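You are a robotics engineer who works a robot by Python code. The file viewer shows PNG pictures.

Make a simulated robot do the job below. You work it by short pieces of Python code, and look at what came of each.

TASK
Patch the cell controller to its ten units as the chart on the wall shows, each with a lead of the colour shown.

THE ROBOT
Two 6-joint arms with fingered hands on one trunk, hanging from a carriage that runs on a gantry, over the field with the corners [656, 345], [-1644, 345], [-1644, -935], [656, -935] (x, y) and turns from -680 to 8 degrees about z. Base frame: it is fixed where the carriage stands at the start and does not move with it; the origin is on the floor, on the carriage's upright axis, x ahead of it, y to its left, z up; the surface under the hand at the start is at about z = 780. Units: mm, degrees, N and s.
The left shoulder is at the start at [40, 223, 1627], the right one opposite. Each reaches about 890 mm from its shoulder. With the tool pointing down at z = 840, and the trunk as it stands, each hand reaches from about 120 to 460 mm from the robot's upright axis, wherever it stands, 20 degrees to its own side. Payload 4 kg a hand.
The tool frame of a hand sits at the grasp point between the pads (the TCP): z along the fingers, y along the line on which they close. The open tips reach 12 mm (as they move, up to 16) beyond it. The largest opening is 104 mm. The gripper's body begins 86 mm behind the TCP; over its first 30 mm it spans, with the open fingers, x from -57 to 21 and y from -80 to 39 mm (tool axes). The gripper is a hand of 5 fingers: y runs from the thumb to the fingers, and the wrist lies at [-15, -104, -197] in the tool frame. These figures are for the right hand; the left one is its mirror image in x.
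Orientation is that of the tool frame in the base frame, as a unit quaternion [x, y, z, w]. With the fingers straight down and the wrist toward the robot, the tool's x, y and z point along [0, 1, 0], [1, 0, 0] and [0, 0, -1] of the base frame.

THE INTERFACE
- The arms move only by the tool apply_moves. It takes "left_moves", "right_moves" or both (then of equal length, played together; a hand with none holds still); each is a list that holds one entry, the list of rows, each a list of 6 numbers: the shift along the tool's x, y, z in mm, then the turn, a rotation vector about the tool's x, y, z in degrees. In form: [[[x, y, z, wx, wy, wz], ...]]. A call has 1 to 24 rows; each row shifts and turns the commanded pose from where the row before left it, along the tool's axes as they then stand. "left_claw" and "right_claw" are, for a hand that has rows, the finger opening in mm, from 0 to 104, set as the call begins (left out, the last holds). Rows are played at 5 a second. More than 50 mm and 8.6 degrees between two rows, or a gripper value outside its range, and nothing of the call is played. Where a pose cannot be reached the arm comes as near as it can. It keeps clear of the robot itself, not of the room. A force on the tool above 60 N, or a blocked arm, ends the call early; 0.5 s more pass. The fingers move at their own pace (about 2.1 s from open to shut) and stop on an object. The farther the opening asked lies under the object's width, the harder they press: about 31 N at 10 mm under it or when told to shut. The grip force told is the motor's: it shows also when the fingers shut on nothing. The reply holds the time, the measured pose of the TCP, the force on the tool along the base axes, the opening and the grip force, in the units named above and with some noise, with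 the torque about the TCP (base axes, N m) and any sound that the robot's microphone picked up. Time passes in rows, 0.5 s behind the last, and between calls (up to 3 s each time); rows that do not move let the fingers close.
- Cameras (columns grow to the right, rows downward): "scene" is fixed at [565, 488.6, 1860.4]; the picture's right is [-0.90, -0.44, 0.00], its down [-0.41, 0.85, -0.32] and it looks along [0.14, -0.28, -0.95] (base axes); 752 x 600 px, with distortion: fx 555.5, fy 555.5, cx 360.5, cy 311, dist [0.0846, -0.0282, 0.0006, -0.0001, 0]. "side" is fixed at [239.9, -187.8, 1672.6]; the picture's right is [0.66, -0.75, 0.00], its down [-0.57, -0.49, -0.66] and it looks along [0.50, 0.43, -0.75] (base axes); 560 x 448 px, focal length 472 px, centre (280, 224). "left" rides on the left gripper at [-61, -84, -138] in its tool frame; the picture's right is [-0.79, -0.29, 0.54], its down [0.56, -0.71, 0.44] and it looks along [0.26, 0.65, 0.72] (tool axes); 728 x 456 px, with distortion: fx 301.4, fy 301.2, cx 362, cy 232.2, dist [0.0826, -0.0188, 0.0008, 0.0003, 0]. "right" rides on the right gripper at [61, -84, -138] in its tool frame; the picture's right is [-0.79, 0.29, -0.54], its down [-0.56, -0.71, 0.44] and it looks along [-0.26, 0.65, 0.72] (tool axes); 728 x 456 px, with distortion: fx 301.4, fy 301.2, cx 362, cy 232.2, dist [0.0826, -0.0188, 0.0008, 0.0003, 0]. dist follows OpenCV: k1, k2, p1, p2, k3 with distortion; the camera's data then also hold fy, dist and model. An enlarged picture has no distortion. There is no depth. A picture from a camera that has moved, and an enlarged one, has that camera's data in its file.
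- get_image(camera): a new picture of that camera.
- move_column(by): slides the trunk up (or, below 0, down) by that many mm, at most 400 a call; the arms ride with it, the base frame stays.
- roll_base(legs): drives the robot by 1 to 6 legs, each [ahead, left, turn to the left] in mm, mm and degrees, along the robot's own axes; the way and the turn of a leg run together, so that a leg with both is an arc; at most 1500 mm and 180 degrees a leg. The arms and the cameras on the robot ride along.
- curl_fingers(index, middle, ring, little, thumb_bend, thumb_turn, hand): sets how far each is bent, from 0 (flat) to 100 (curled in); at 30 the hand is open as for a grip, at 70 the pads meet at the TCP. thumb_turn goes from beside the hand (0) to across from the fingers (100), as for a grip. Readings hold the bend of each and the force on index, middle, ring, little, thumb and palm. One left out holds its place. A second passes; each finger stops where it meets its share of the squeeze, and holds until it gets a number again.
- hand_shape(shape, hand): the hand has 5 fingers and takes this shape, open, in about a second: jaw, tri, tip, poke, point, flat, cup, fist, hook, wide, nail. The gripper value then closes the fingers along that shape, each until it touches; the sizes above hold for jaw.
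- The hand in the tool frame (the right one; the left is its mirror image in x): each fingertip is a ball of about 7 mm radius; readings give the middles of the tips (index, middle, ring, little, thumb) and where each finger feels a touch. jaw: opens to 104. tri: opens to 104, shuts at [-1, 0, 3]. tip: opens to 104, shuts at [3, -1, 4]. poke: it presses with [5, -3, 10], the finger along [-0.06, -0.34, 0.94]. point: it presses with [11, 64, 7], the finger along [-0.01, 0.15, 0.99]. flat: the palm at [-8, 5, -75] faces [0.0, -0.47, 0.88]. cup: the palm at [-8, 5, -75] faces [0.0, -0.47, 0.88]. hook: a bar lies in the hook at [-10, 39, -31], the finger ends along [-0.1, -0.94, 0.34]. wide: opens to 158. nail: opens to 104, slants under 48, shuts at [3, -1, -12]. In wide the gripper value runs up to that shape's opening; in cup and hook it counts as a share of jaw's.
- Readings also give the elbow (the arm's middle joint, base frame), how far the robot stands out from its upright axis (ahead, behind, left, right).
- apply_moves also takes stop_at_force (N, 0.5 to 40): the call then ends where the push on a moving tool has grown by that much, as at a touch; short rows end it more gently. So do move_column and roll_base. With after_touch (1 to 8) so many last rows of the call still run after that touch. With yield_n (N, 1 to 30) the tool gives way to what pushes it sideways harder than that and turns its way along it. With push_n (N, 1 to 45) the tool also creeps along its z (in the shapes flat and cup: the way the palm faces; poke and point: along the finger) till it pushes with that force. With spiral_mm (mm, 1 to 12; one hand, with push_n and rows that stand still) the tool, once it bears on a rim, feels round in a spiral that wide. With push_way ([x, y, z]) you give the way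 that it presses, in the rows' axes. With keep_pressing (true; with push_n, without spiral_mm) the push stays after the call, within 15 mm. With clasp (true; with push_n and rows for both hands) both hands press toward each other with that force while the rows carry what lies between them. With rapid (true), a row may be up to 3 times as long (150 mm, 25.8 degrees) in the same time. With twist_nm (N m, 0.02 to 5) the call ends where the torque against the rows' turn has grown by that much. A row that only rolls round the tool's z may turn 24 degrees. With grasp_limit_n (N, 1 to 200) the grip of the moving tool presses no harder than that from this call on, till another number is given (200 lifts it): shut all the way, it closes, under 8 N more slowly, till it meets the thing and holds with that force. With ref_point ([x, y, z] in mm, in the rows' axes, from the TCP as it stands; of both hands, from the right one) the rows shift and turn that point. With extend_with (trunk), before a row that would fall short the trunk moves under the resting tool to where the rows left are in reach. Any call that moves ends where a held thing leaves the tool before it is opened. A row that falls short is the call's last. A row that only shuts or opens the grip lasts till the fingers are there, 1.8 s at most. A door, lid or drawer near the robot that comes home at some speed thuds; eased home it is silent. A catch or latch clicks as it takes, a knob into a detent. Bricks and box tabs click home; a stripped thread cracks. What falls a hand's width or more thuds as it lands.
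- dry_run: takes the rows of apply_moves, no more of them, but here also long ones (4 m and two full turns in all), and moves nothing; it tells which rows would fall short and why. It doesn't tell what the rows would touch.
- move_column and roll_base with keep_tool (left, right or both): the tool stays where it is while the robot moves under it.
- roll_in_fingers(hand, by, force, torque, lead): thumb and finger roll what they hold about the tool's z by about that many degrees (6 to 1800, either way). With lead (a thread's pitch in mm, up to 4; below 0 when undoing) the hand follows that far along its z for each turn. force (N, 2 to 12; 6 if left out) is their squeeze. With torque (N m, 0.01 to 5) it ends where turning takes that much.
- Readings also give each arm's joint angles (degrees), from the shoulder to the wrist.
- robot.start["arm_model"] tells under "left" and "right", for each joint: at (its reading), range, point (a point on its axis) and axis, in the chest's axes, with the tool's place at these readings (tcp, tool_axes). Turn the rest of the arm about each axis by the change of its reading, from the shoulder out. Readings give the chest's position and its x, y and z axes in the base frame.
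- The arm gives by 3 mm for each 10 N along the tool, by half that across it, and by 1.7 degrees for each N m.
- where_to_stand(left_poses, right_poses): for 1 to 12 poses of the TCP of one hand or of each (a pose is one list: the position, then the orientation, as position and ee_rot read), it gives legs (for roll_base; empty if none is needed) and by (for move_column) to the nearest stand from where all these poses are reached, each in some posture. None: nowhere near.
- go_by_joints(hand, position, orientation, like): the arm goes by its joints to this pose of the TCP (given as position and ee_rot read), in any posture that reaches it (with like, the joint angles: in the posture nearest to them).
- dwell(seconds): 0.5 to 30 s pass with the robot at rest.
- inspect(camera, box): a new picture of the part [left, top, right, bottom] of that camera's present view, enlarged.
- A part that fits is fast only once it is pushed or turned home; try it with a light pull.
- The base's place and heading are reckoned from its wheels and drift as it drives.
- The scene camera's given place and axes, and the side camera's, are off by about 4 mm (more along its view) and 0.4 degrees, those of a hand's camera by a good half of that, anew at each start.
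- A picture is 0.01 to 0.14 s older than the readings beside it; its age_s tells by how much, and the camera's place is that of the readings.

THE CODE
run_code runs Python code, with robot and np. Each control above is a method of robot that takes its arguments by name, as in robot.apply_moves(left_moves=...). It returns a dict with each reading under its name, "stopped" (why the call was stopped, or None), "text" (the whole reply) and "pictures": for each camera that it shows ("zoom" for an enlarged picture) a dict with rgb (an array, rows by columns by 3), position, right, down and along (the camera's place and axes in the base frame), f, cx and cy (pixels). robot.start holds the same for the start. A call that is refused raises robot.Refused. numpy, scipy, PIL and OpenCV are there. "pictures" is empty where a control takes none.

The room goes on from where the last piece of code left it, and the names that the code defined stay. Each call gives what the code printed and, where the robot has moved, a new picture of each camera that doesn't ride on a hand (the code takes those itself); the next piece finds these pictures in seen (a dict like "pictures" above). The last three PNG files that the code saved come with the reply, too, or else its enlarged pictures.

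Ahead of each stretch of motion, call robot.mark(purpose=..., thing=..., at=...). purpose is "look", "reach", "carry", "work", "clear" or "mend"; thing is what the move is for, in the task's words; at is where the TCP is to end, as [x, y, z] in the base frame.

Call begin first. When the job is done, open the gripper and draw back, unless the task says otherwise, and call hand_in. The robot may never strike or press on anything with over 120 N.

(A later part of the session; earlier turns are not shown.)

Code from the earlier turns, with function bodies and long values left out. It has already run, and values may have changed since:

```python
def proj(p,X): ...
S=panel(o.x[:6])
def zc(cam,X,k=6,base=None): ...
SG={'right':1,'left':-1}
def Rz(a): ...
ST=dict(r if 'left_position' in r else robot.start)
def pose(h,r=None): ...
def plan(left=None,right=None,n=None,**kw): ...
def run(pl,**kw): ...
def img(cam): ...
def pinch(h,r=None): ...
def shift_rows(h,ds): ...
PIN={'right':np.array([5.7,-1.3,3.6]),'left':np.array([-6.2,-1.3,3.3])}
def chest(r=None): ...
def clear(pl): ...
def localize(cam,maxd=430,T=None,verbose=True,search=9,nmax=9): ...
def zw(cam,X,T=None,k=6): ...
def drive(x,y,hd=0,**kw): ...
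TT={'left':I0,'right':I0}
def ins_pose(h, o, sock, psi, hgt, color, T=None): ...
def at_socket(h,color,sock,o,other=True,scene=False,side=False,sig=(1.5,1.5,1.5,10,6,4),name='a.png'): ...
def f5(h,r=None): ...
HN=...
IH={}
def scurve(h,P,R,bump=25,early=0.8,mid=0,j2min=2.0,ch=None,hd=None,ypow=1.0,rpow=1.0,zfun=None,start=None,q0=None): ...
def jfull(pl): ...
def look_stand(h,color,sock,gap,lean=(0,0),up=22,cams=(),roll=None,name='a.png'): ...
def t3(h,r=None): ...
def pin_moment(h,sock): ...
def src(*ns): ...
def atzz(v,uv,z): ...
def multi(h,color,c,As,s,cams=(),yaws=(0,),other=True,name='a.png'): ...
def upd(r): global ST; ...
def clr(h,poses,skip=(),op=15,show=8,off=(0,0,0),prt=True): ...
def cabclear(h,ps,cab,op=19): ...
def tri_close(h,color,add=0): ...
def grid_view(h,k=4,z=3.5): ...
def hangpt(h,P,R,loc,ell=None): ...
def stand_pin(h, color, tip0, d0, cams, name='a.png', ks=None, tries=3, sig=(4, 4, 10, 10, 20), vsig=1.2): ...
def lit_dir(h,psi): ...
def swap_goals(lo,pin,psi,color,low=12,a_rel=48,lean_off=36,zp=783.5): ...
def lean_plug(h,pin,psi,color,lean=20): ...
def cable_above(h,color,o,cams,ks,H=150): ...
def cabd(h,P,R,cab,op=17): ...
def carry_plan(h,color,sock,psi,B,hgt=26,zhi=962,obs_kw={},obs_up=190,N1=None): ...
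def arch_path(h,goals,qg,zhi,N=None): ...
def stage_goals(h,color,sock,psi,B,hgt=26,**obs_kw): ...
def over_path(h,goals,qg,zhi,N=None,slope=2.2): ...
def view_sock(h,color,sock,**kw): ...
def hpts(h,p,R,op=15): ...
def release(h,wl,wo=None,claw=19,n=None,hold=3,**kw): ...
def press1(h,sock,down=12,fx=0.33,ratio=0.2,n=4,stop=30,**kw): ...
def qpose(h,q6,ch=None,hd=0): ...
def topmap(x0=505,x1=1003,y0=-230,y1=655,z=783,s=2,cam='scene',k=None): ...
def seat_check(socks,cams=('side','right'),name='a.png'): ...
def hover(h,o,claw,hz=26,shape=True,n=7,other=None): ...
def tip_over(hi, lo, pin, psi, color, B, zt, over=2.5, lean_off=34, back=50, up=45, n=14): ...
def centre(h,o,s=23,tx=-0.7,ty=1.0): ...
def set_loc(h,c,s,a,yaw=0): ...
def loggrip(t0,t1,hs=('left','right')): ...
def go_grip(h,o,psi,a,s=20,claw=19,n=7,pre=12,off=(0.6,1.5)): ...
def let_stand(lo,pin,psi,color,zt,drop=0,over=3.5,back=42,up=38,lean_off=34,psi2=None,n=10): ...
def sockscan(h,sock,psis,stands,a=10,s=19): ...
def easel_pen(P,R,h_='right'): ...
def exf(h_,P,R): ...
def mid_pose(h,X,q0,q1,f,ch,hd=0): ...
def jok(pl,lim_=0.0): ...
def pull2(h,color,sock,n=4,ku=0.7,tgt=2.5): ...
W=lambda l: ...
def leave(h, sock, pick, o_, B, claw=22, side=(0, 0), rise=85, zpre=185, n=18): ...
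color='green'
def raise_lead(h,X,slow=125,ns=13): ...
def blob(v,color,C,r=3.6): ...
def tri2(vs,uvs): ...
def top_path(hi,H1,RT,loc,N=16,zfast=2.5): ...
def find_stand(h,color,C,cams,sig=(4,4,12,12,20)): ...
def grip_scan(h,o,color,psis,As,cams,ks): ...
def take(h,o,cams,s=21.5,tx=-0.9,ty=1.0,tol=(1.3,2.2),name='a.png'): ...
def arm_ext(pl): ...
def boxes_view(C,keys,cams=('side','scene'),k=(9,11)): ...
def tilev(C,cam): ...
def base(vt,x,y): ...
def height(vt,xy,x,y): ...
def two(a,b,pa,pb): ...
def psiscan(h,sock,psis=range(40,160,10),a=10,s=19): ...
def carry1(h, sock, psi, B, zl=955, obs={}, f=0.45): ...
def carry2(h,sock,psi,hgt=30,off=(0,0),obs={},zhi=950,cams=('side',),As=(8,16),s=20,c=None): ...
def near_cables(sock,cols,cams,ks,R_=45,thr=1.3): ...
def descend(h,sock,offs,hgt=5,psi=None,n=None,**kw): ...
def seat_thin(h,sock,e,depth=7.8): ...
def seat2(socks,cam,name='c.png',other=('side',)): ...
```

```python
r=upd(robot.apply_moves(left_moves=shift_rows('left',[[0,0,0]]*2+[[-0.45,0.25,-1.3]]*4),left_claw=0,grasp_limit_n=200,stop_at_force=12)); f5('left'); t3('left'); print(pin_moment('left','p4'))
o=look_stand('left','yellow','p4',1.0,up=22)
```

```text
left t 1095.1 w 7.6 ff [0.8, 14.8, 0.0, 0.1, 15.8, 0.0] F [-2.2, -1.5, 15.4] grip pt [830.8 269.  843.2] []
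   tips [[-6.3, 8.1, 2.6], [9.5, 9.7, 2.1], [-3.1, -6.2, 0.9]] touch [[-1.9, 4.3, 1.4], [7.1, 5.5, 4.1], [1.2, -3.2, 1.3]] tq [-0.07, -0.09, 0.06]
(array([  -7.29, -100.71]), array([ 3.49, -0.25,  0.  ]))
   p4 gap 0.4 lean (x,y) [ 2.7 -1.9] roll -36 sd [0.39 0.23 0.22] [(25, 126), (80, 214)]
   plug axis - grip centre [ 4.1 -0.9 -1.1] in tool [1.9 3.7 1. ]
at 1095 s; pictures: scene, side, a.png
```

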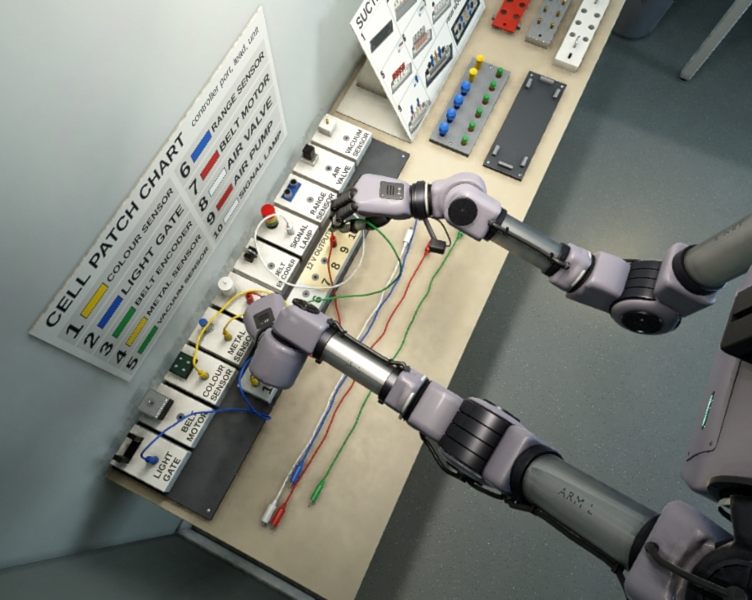

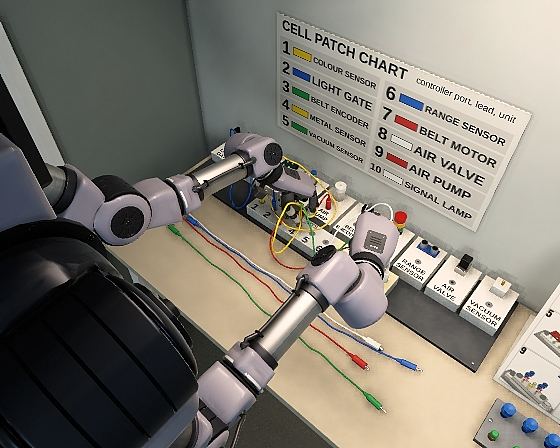

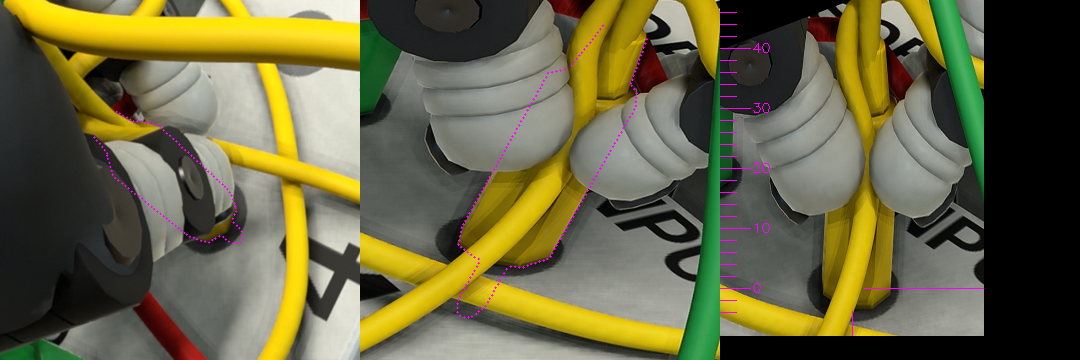

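```python
P=pinch('left'); R=pose('left')[1]
robot.mark(purpose='clear',thing='yellow plug in p4',at=[float(v) for v in P+[0,0,95]])
r=upd(robot.apply_moves(left_moves=shift_rows('left',[[0.3,0,1.5]]*3+[[0,0,0]]*1+[[0,0,4],[0,0,8],[0,0,10],[0,0,12],[0,0,14],[0,0,14],[0,0,14],[0,0,14]]),left_claw=21,stop_at_force=None) if False else robot.apply_moves(left_moves=shift_rows('left',[[0.3,0,1.2]]*3+[[0,0,0.5]]*1+[[0,0,4],[0,0,8],[0,0,10],[0,0,12],[0,0,14],[0,0,14],[0,0,14],[0,0,14]]),left_claw=21)); f5('left'); f5('right')
for h_ in SG: TT[h_]=localize(h_,T=TT[h_]) or TT[h_]
a=zw('right',S['p4']+[0,0,50],TT['right'],2.5); b=zw('side',S['p4']+[0,0,50]); 
seat2(['p4','p3'],'right')
from PIL import Image
Image.fromarray(a['rgb']).save('a.png')
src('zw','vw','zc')
```

```text
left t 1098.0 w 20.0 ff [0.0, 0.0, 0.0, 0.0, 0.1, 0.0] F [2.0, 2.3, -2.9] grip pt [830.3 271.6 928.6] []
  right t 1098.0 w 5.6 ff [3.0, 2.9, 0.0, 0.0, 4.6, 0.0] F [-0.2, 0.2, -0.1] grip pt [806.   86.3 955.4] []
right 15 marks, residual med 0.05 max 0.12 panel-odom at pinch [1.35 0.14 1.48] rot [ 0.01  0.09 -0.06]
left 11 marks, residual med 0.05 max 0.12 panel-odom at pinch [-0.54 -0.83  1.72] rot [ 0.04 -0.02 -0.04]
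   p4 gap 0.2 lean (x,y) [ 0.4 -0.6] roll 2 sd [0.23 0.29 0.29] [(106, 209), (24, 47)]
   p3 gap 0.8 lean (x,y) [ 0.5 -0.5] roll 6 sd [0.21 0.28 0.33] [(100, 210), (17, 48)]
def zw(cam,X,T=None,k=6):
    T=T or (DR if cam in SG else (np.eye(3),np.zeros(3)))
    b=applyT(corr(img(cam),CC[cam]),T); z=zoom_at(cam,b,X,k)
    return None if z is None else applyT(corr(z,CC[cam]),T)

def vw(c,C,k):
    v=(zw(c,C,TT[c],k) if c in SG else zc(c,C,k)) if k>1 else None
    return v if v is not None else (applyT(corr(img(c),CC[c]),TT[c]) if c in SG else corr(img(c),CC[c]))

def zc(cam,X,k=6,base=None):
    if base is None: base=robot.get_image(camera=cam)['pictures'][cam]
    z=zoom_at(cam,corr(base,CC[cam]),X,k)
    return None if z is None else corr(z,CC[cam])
at 1098 s; pictures: scene, side, c.png, a.png
```

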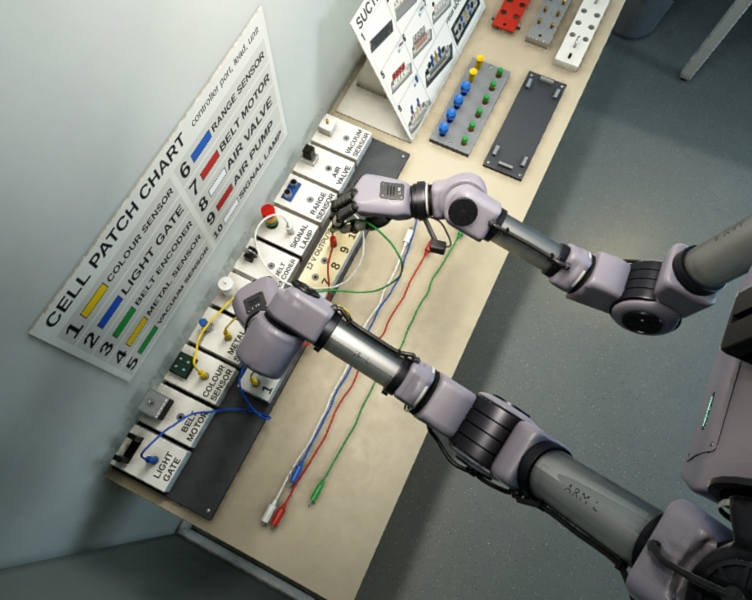

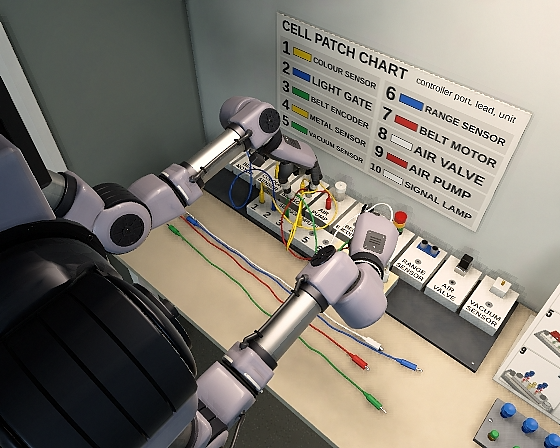

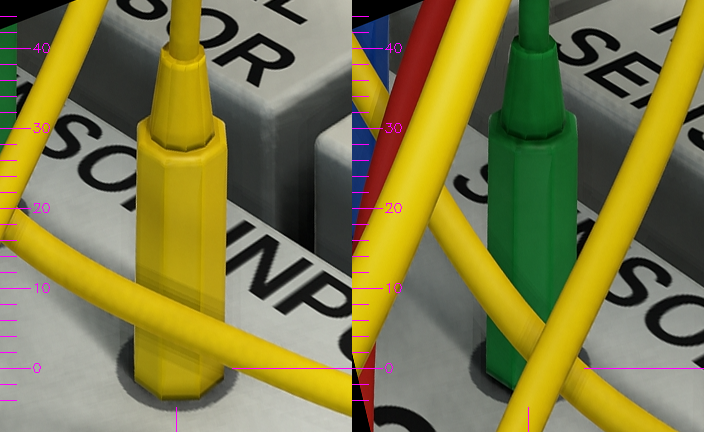

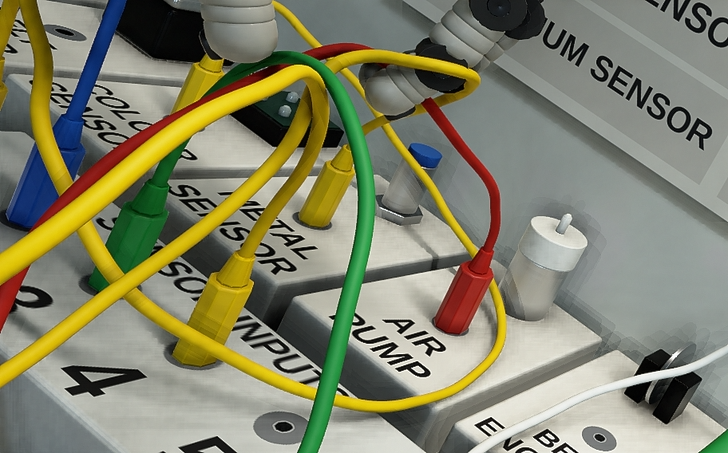

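```python
C=np.array([855,275,935.])
a=zw('right',C,TT['right'],4); b=zc('side',C,6); c=img('left'); d=zc('scene',C+[30,30,-40],6)
Image.fromarray(a['rgb']).save('a.png'); Image.fromarray(b['rgb']).save('b.png'); Image.fromarray(c['rgb']).save('c.png')
p,R=pose('left'); print((p+np.array(ST['left_fingertips'])@R.T).round(0)); print(R.round(2))
r=upd(robot.dwell(seconds=0.5)) if False else None
```

```text
[[840. 253. 930.]
 [850. 266. 928.]
 [842. 300. 985.]
 [849. 314. 990.]
 [814. 281. 929.]]
[[ 0.61  0.79 -0.04]
 [ 0.78 -0.61 -0.1 ]
 [-0.1   0.03 -0.99]]
at 1098 s; pictures: a.png, b.png, c.png
```

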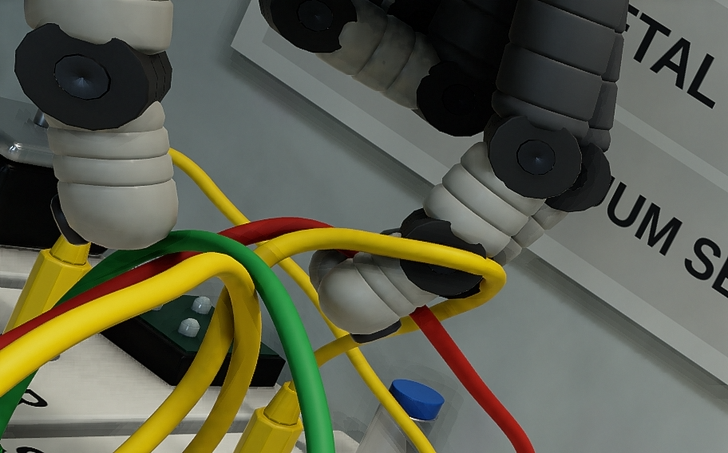

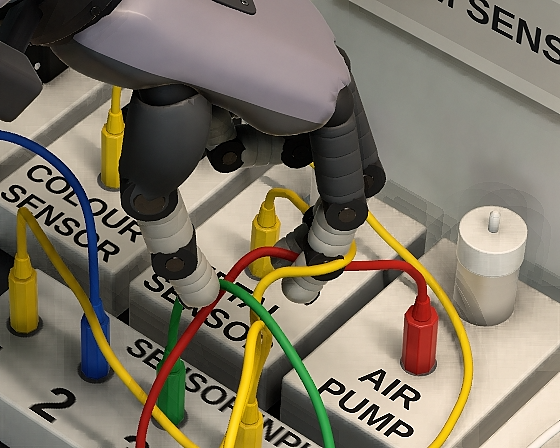

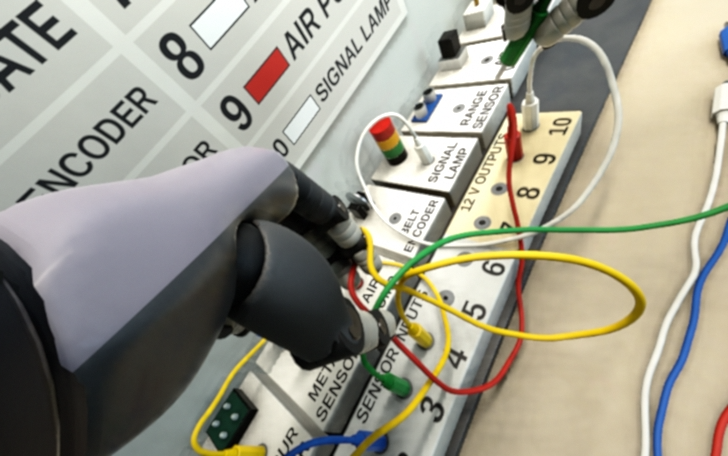

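```python
for i in range(4):
    r=robot.get_image(camera='left'); print({k:r[k] for k in r if k in('left_force','left_ft_torque','left_finger forces','left_touch','time_s')})
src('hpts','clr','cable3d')
```

```text
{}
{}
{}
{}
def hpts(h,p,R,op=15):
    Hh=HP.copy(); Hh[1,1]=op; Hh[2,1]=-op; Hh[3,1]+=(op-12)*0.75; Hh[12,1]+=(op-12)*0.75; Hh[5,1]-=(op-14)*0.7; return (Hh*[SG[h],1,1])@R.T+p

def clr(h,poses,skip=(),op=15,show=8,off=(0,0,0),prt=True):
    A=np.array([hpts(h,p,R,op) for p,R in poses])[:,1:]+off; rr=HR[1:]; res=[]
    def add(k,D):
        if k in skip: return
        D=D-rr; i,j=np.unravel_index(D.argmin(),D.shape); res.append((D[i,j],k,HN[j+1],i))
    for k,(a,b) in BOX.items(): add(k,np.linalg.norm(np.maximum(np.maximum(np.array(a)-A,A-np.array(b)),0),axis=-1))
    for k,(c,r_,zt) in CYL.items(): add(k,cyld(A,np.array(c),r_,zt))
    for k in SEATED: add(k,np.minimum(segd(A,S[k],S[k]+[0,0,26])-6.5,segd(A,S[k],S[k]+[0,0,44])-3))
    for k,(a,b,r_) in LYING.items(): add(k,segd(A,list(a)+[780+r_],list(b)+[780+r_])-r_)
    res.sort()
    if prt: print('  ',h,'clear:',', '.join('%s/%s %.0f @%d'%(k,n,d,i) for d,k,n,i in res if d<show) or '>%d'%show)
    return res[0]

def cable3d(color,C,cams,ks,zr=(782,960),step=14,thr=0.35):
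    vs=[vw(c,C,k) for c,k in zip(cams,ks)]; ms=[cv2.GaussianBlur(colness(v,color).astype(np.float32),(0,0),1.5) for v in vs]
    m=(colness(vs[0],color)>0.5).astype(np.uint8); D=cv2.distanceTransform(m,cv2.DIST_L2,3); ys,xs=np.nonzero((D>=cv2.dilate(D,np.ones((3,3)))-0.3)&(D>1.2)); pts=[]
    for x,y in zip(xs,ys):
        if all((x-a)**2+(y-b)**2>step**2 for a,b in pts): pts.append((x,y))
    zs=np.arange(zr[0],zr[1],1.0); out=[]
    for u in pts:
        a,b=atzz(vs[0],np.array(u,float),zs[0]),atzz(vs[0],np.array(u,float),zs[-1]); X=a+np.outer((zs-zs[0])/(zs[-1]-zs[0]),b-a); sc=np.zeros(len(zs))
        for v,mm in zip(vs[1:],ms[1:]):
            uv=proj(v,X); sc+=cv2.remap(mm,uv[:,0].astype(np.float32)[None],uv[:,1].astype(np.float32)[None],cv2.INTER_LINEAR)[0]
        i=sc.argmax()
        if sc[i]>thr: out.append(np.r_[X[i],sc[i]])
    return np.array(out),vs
at 1098 s; pictures: none, as the robot has not moved
```

```python
P=pinch('left')
robot.mark(purpose='clear',thing='yellow plug in p4',at=[float(v) for v in P+[0,20,30]])
r=upd(robot.apply_moves(left_moves=shift_rows('left',[[0,4,0]]*5+[[0,1,3]]*2+[[0,0,5]]*4),left_claw=85,stop_at_force=4)); f5('left'); f5('right')
C=np.array([865,265,935.])
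a=zw('right',C,TT['right'],3); b=zc('side',C,6)
Image.fromarray(a['rgb']).save('a.png'); Image.fromarray(b['rgb']).save('b.png')
```

```text
left t 1100.9 w 86.8 ff [0.0, 0.0, 0.0, 0.0, 0.1, 0.0] F [-0.1, 0.7, -0.2] grip pt [830.5 290.8 956.9] []
  right t 1100.9 w 5.6 ff [3.0, 2.9, 0.0, 0.0, 4.6, 0.0] F [0.4, -0.4, -0.3] grip pt [805.8  86.  955.3] []
at 1101 s; pictures: scene, side, a.png, b.png
```

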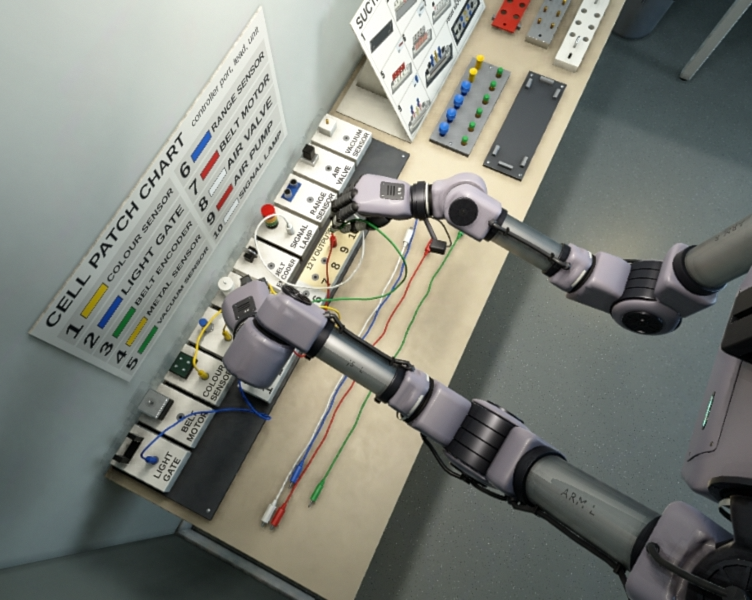

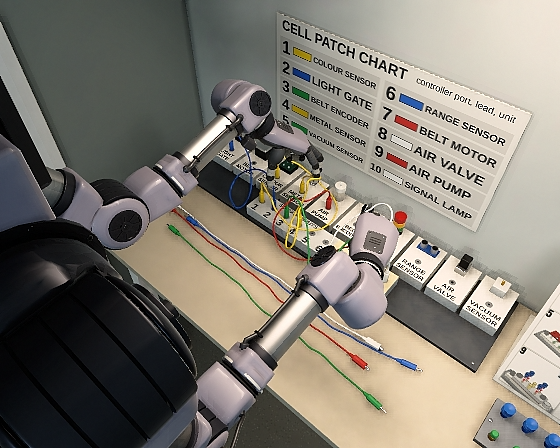

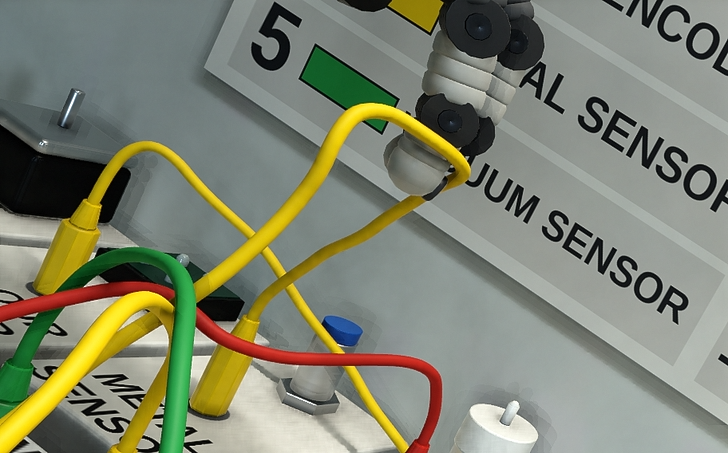

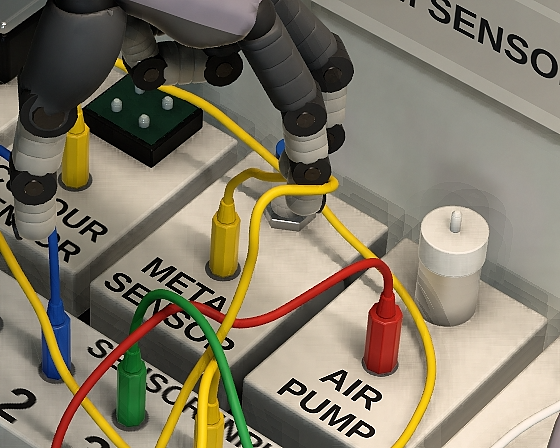

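```python
h='right'; sock='BELT ENCODER'
import inspect
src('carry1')
sockscan('right',sock,[70,80,125,135,140],[(290,345),(300,300),(310,300),(310,260),(320,280)],a=12,s=21)
vs=near_cables(sock,['white'],['scene','left'],[6,3],R_=90)
print(chest())
```

```text
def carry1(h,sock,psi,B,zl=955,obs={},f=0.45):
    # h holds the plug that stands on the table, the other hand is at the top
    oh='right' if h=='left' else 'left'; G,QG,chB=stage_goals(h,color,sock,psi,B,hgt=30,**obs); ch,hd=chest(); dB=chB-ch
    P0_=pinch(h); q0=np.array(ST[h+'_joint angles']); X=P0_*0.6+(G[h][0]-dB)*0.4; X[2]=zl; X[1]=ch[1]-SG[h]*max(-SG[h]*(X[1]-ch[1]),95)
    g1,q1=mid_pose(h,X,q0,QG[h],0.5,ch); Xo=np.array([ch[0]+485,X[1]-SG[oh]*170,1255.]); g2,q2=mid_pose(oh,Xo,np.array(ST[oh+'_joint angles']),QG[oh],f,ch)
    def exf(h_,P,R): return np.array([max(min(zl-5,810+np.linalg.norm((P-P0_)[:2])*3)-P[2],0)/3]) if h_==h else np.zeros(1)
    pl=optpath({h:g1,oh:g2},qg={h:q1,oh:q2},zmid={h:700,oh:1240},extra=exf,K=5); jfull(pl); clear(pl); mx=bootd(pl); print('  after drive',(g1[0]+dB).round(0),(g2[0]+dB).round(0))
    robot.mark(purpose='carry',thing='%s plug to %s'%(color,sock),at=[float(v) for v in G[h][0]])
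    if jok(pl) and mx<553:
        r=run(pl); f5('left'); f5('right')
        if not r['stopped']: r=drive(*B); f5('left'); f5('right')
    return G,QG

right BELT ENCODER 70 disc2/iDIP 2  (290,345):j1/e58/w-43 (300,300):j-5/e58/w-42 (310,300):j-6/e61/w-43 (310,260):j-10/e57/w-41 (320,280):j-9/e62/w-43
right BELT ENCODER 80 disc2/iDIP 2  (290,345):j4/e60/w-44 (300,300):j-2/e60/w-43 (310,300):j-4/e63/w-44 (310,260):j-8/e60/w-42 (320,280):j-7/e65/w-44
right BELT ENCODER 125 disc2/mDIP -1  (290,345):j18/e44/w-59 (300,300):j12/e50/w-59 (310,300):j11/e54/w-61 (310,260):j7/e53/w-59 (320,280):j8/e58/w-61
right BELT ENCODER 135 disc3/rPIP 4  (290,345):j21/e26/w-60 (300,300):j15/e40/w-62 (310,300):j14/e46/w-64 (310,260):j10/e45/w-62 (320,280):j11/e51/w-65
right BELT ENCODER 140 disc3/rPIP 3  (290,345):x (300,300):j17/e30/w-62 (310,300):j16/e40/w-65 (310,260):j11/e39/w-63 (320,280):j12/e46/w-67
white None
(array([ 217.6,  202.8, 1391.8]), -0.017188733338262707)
at 1101 s; pictures: 6623_zoom.png, 6625_zoom.png
```

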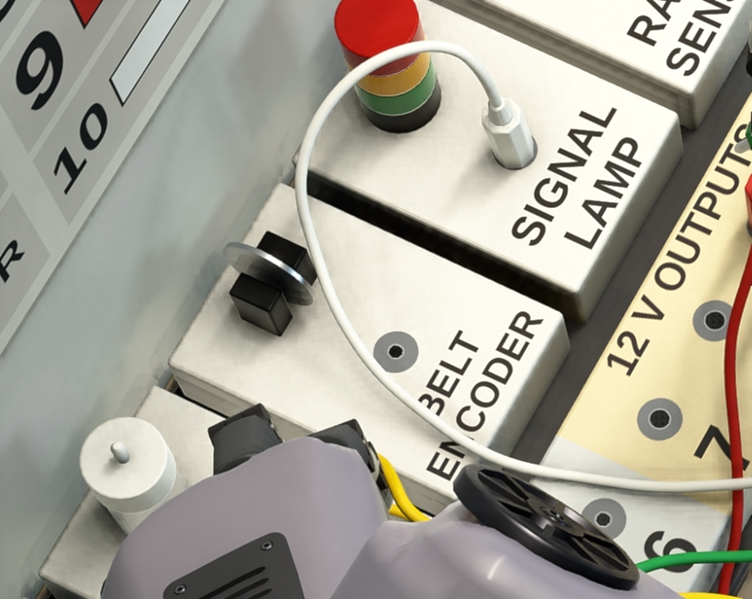

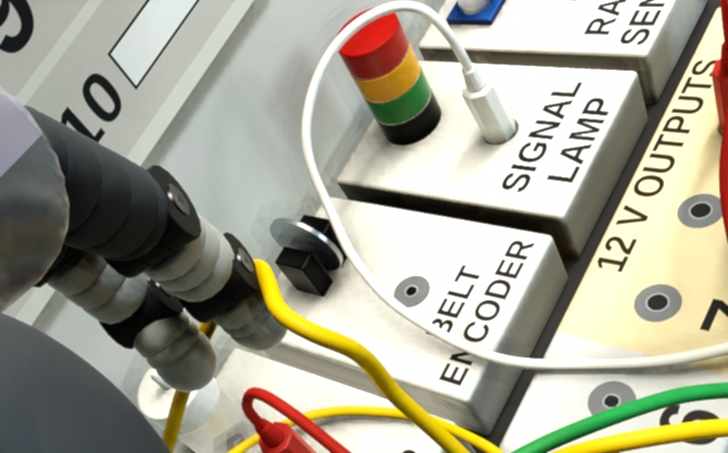

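```python
B=(310,285); psi=135
G,QG,chB=stage_goals('right',color,sock,psi,B,hgt=30,zmin=965)
ch,hd=chest(); dB=chB-ch
gR=(G['right'][0]-dB+[0,0,80],G['right'][1]); gL=(G['left'][0]-dB,G['left'][1])
print(gR[0].round(0),gL[0].round(0),pinch('left').round(0),pinch('right').round(0))
P=pinch('left'); R=pose('left')[1]
w=[(P+[-3,22,10],R),(P+[-12,45,35],R)]; w+=scurve('left',*gL,bump=15,start=w[-1])[3:]
pl=plan(left=w,right=scurve('right',*gR,bump=8),n=12); jfull(pl); clear(pl); clr('left',pl['left'],op=45,show=30); clr('right',pl['right'],op=11,show=30)
plB={k:[(p+dB,R_) for p,R_ in pl[k][-1:]] for k in pl}; clear(plB); clr('left',plB['left'],op=45,show=50); clr('right',plB['right'],op=11,show=50)
for k in pl: print(k,[(p+R_@PIN[k]).round(0).astype(int).tolist() for p,R_ in pl[k]])
```

```text
right BELT ENCODER [916. 170. 888.] [ 34  -4  59  32 -72 -44] e0 j13 seated [ 37  -4  45  35 -64 -50] e0 j15
observer left [-12.  -8. 113.  46. -36. -25.] pinch [801. 382. 965.] cam [ 647.  414. 1039.] wrist [ 674.  485. 1020.] uv [546. 306.] dist 419 pin dir [ 0.54 -0.03 -0.84] cost 2.2
[823.  88. 968.] [709. 300. 965.] [825. 285. 958.] [802.  93. 955.]
  left 12 rows; end q [-12.  -8. 113.  46. -36. -25.] j2 margin 3.0 err 0.0 min|q6| 36 max joint step 7 row max 34 mm 5.8 deg
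  right 12 rows; end q [ 34.  -5.  74.  30. -85. -36.] j2 margin 3.2 err 0.0 min|q6| 38 max joint step 6 row max 5 mm 4.3 deg
  left lowest 951 lowest over panel 956 max x 889 y 272..488
  right lowest 944 lowest over panel 944 max x 898 y -80..115
  hands apart 171; pinch distance max 252
   left clear: >30
   right clear: >30
  left lowest 951 lowest over panel 951 max x 835 y 375..551
  right lowest 960 lowest over panel 960 max x 990 y 7..197
  hands apart 214; pinch distance max 252
   left clear: >50
   right clear: wall/lMCP 13 @0
left [[823, 299, 964], [817, 324, 985], [807, 329, 996], [795, 325, 999], [784, 321, 999], [772, 318, 997], [760, 315, 993], [749, 311, 988], [737, 308, 982], [726, 305, 976], [714, 301, 968], [709, 300, 965]]
right [[803, 93, 958], [805, 92, 962], [807, 92, 965], [809, 91, 967], [811, 91, 968], [813, 90, 969], [815, 90, 970], [817, 90, 970], [818, 89, 969], [820, 89, 969], [822, 88, 968], [823, 88, 968]]
at 1101 s; pictures: none, as the robot has not moved
```

```python
gR=(G['right'][0]-dB+[-14,0,78],G['right'][1])
pl=plan(left=w,right=scurve('right',*gR,bump=8),n=12)
robot.mark(purpose='carry',thing='green plug to BELT ENCODER',at=[float(v) for v in G['right'][0]])
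if jok(pl):
    r=run(pl); f5('left'); f5('right')
    if not r['stopped'] and np.linalg.norm(r['left_force'])<2.5:
        r=drive(*B); f5('left'); f5('right')
for h_ in SG: TT[h_]=localize(h_,T=TT[h_]) or TT[h_]
a=zw('left',S[sock]+[0,0,60],TT['left'],3); b=zc('side',S[sock]+[0,0,50],6)
Image.fromarray(a['rgb']).save('a.png'); Image.fromarray(b['rgb']).save('b.png')
```

```text
left t 1103.9 w 87.1 ff [0.1, 0.0, 0.0, 0.0, 0.0, 0.0] F [-0.4, -0.3, 0.0] grip pt [710.6 306.4 959.2] []
  right t 1103.9 w 5.4 ff [3.1, 3.0, 0.0, 0.0, 4.6, 0.1] F [0.3, -0.4, 0.1] grip pt [814.   83.5 964.7] []
  left t 1105.4 w 87.1 ff [0.0, 0.0, 0.1, 0.0, 0.1, 0.1] F [0.0, 0.1, 0.4] grip pt [802.1 389.6 959. ] []
  right t 1105.4 w 5.4 ff [3.0, 2.8, 0.1, 0.0, 4.6, 0.0] F [0.3, -0.7, 0.8] grip pt [904.8 164.4 964.5] []
right 12 marks, residual med 0.03 max 0.11 panel-odom at pinch [-0.75 -0.02 -0.39] rot [ 0.04  0.18 -0.01]
left 13 marks, residual med 0.04 max 0.16 panel-odom at pinch [-0.05 -0.76  1.25] rot [-0.16  0.09 -0.12]
at 1105 s; pictures: scene, side, a.png, b.png
```

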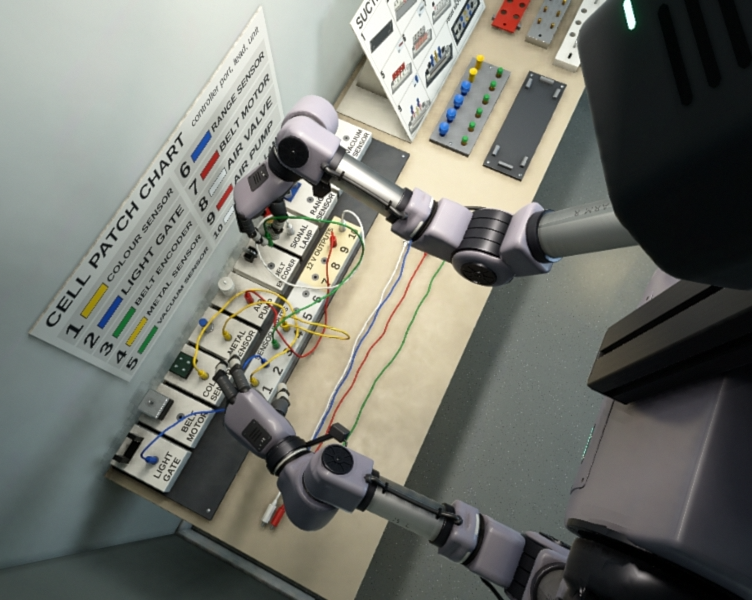

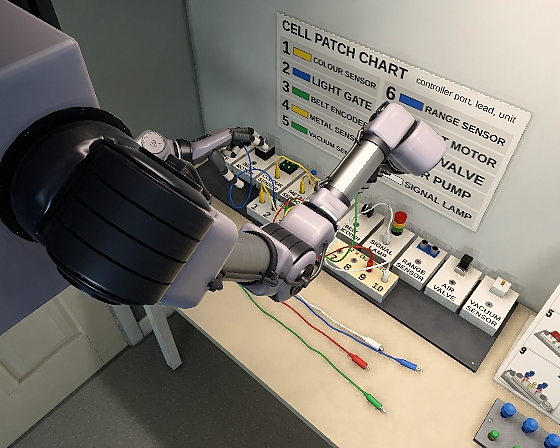

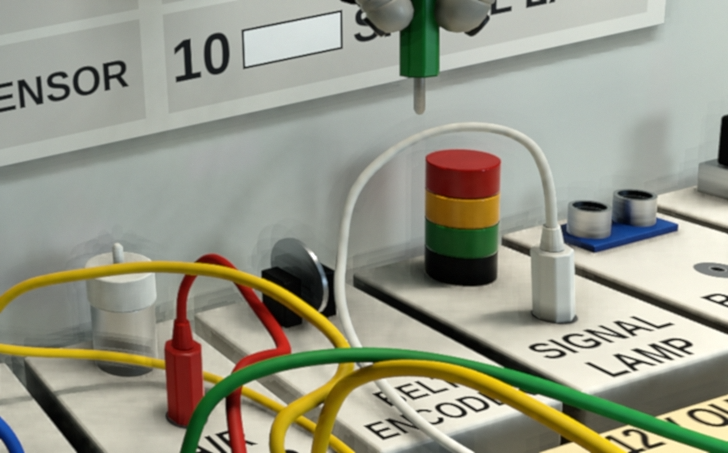

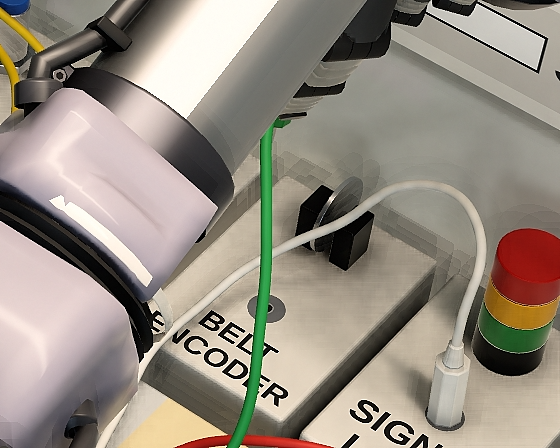

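```python
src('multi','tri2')
O,A=IH['right']['loc']; c=O-A[:,0]*(O[2]-3.5)/A[2,0]
o=multi('right',color,c,(8,16),21,cams=(),yaws=(-5,5)); o['T']=TT['right']; print('tip - socket',o['tip']-S[sock])
s1=zc('scene',S[sock]+[0,0,45],6); s2=zc('side',S[sock]+[0,0,45],6); s3=zw('left',S[sock]+[0,0,45],TT['left'],4)
Image.fromarray(s1['rgb']).save('b.png'); Image.fromarray(s2['rgb']).save('c.png')
```

```text
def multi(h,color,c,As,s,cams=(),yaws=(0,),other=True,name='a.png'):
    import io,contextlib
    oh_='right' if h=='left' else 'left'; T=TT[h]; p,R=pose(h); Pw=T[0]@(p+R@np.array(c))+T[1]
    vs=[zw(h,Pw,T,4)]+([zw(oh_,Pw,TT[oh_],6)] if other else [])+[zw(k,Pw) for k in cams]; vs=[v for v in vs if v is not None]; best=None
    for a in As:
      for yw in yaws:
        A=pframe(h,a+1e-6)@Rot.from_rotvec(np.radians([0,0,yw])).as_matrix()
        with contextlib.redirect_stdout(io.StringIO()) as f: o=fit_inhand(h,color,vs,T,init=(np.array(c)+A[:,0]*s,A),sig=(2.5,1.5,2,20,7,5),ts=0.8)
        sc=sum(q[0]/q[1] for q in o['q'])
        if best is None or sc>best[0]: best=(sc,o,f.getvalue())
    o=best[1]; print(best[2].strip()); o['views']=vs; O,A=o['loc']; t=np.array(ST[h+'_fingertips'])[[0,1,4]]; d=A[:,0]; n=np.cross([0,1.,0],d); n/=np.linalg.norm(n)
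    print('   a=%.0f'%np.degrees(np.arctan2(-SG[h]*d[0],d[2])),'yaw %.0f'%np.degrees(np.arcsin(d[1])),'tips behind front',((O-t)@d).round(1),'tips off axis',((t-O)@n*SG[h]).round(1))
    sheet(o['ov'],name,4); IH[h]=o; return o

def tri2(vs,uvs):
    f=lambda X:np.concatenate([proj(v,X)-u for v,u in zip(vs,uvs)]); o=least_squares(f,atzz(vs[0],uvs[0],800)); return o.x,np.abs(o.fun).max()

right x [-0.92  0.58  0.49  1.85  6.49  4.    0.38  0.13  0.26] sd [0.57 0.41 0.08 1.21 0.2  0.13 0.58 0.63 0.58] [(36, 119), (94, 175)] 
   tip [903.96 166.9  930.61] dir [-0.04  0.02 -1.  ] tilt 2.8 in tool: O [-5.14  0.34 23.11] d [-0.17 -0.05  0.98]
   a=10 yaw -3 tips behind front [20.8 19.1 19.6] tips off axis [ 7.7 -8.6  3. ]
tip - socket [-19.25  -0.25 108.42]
at 1105 s; pictures: a.png, b.png, c.png
```

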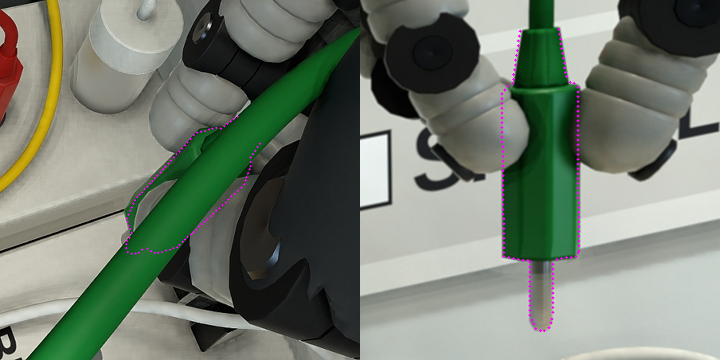

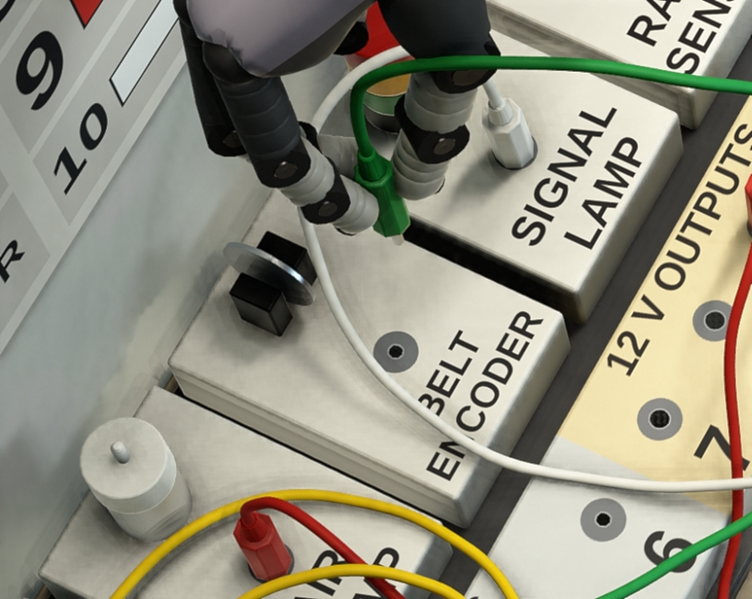

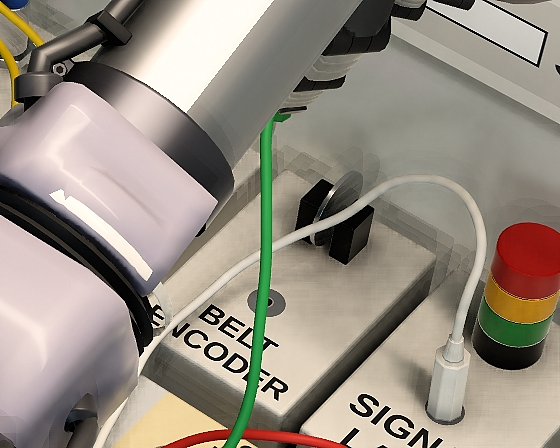

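```python
def trace2(v1,p1,v2,p2,zr=(800,960)):
    p2=np.array(p2,float); t=np.linspace(0,len(p2)-1,400); D2=np.c_[np.interp(t,np.arange(len(p2)),p2[:,0]),np.interp(t,np.arange(len(p2)),p2[:,1])]; out=[]
    zs=np.arange(zr[0],zr[1],0.5)
    for u in p1:
        a,b=atzz(v1,np.array(u,float),zs[0]),atzz(v1,np.array(u,float),zs[-1]); X=a+np.outer((zs-zs[0])/(zs[-1]-zs[0]),b-a); uv=proj(v2,X)
        d=np.linalg.norm(uv[:,None]-D2[None],axis=2).min(1); i=d.argmin(); out.append(np.r_[X[i],d[i]])
    return np.array(out)
W=trace2(s1,[(400,50),(350,78),(318,115),(303,190),(310,240),(335,310),(370,365),(420,415),(480,452),(560,475)],s2,[(458,335),(470,290),(480,240),(465,195),(435,178),(390,185),(345,215),(290,240),(240,270),(190,310),(150,345),(120,400)])
print(W.round(0))
P_,R_=ins_pose('right',o,sock,135,0,color); p_=P_-R_@PIN['right']-[0,0,14]
print((p_+np.array(ST['right_fingertips'])@R_.T).round(0)); print([(n,x.round(0).tolist()) for n,x in zip(HN,hpts('right',p_,R_,10))])
```

```text
[[941. 104. 914.   0.]
 [961. 109. 887.   0.]
 [963. 127. 890.   0.]
 [961. 146. 872.   1.]
 [956. 155. 856.   0.]
 [941. 170. 844.   1.]
 [924. 179. 834.   0.]
 [903. 185. 827.   0.]
 [879. 187. 825.   1.]
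 [852. 182. 824.   0.]]
[[924. 178. 843.]
 [933. 164. 842.]
 [941. 136. 896.]
 [950. 120. 900.]
 [913. 160. 842.]]
[('pinch', [917.0, 171.0, 843.0]), ('itip', [925.0, 179.0, 844.0]), ('ttip', [911.0, 164.0, 844.0]), ('iDIP', [930.0, 186.0, 857.0]), ('iPIP', [938.0, 189.0, 882.0]), ('tIP', [911.0, 154.0, 862.0]), ('tMCP', [902.0, 138.0, 892.0]), ('lPIP', [973.0, 142.0, 877.0]), ('lDIP', [954.0, 126.0, 880.0]), ('rPIP', [961.0, 160.0, 871.0]), ('rDIP', [942.0, 141.0, 873.0]), ('mPIP', [960.0, 185.0, 874.0]), ('mDIP', [950.0, 179.0, 853.0]), ('lMCP', [979.0, 136.0, 913.0]), ('iMCP', [941.0, 184.0, 927.0]), ('heelL', [942.0, 90.0, 950.0]), ('heelI', [895.0, 129.0, 959.0]), ('cam', [824.0, 125.0, 996.0]), ('wrist0', [883.0, 67.0, 1007.0]), ('wrist', [875.0, 53.0, 1032.0])]
at 1105 s; pictures: none, as the robot has not moved
```

```python
o=at_socket('right',color,sock,o,scene=True,sig=(2,1.5,1.5,8,5,4)); IH['right']=o; o['T']=TT['right']
P_,R_=ins_pose('right',o,sock,135,12,color)
pl=plan(right=[(P_+[-8,-2,50],R_),(P_+[-2,-1,16],R_),(P_,R_)],left=[(pinch('left')+[0,0,70],pose('left')[1])],n=10); jfull(pl); clr('right',pl['right'],op=10,show=14)
robot.mark(purpose='carry',thing='green plug to BELT ENCODER',at=[float(v) for v in P_])
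if jok(pl):
    r=run(pl); f5('right'); print('tracking',(pinch('right')-P_).round(1))
    IH['right']=at_socket('right',color,sock,o,scene=True,sig=(1.5,1,1,5,3,2))
```

```text
right 12 marks, residual med 0.02 max 0.13 panel-odom at pinch [-0.69  0.01 -0.45] rot [ 0.04  0.19 -0.01]
left 13 marks, residual med 0.04 max 0.14 panel-odom at pinch [ 0.03 -0.77  1.28] rot [-0.16  0.12 -0.12]
right x [-0.14 -0.09 -0.01 -3.62  0.04  0.14 -0.19  0.79  0.23] sd [0.53 0.36 0.12 1.75 0.2  0.14 0.39 0.37 0.53] [(33, 119), (82, 173), (23, 53)] 
   tip [903.4  167.59 930.67] dir [-0.04  0.03 -1.  ] tilt 2.9 in tool: O [-5.09  0.3  22.98] d [-0.17 -0.05  0.98]
   pinch 20.0 behind the front; axis - pinch (base) [ 5.42 -2.13 -0.27]
   tip - socket [-19.81   0.44 108.48]
  left 10 rows; end q [-11. -12. 123.  36. -46. -16.] j2 margin -0.4 err 0.0 min|q6| 36 max joint step 1 row max 8 mm 0.0 deg
  right 10 rows; end q [ 34.  -4.  56.  31. -67. -47.] j2 margin 10.9 err 0.0 min|q6| 67 max joint step 3 row max 11 mm 0.7 deg
   right clear: >14
  ** path not reachable
at 1105 s; pictures: a.png
```

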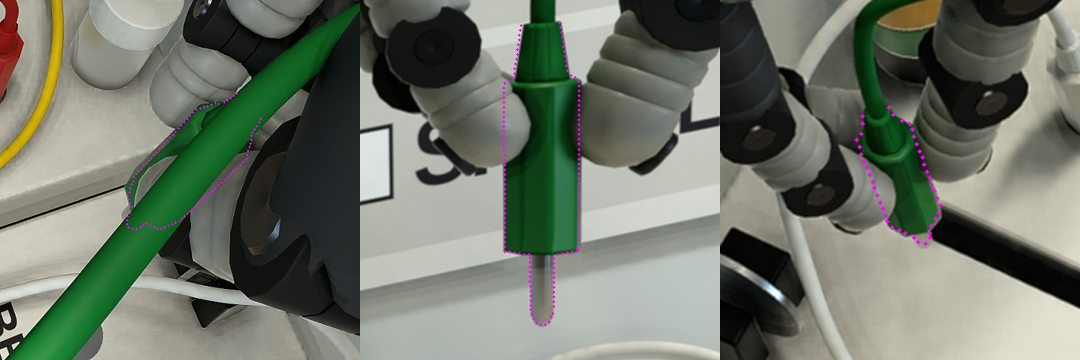

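```python
pl=plan(right=[(P_+[-8,-2,50],R_),(P_+[-2,-1,16],R_),(P_,R_)],left=[(pinch('left')+[10,18,80],pose('left')[1])],n=10); jfull(pl)
if jok(pl):
    r=run(pl); f5('right'); print('tracking',(pinch('right')-P_).round(1))
    IH['right']=at_socket('right',color,sock,o,scene=True,sig=(1.5,1,1,5,3,2))
```

```text
left 10 rows; end q [ -9.  -7. 123.  36. -46. -11.] j2 margin 3.5 err 0.0 min|q6| 36 max joint step 2 row max 9 mm 0.0 deg
  right 10 rows; end q [ 34.  -4.  56.  31. -67. -47.] j2 margin 10.9 err 0.0 min|q6| 67 max joint step 3 row max 11 mm 0.7 deg
  right t 1107.9 w 5.4 ff [3.0, 3.0, 0.0, 0.0, 4.5, 0.0] F [0.3, 0.2, 0.3] grip pt [925.5 165.2 867.8] []
tracking [ 2.3 -0.4 -0.6]
right 18 marks, residual med 0.03 max 0.17 panel-odom at pinch [ 0.4   1.58 -0.73] rot [ 0.13  0.2  -0.06]
left only 1 marks
right x [-0.32 -1.99 -0.6   5.32 -1.31  0.26 -0.37 -0.44  0.38] sd [0.6  0.4  0.17 2.15 0.43 0.22 0.4  0.49 0.55] [(23, 117), (53, 128), (10, 41)] 
   tip [925.4  166.45 834.09] dir [ 0.02 -0.01 -1.  ] tilt 1.3 in tool: O [-4.87 -1.6  22.59] d [-0.19 -0.04  0.98]
   pinch 19.8 behind the front; axis - pinch (base) [ 2.75 -3.62  0.11]
   tip - socket [ 2.19 -0.7  11.91]
at 1108 s; pictures: scene, side, a.png
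```

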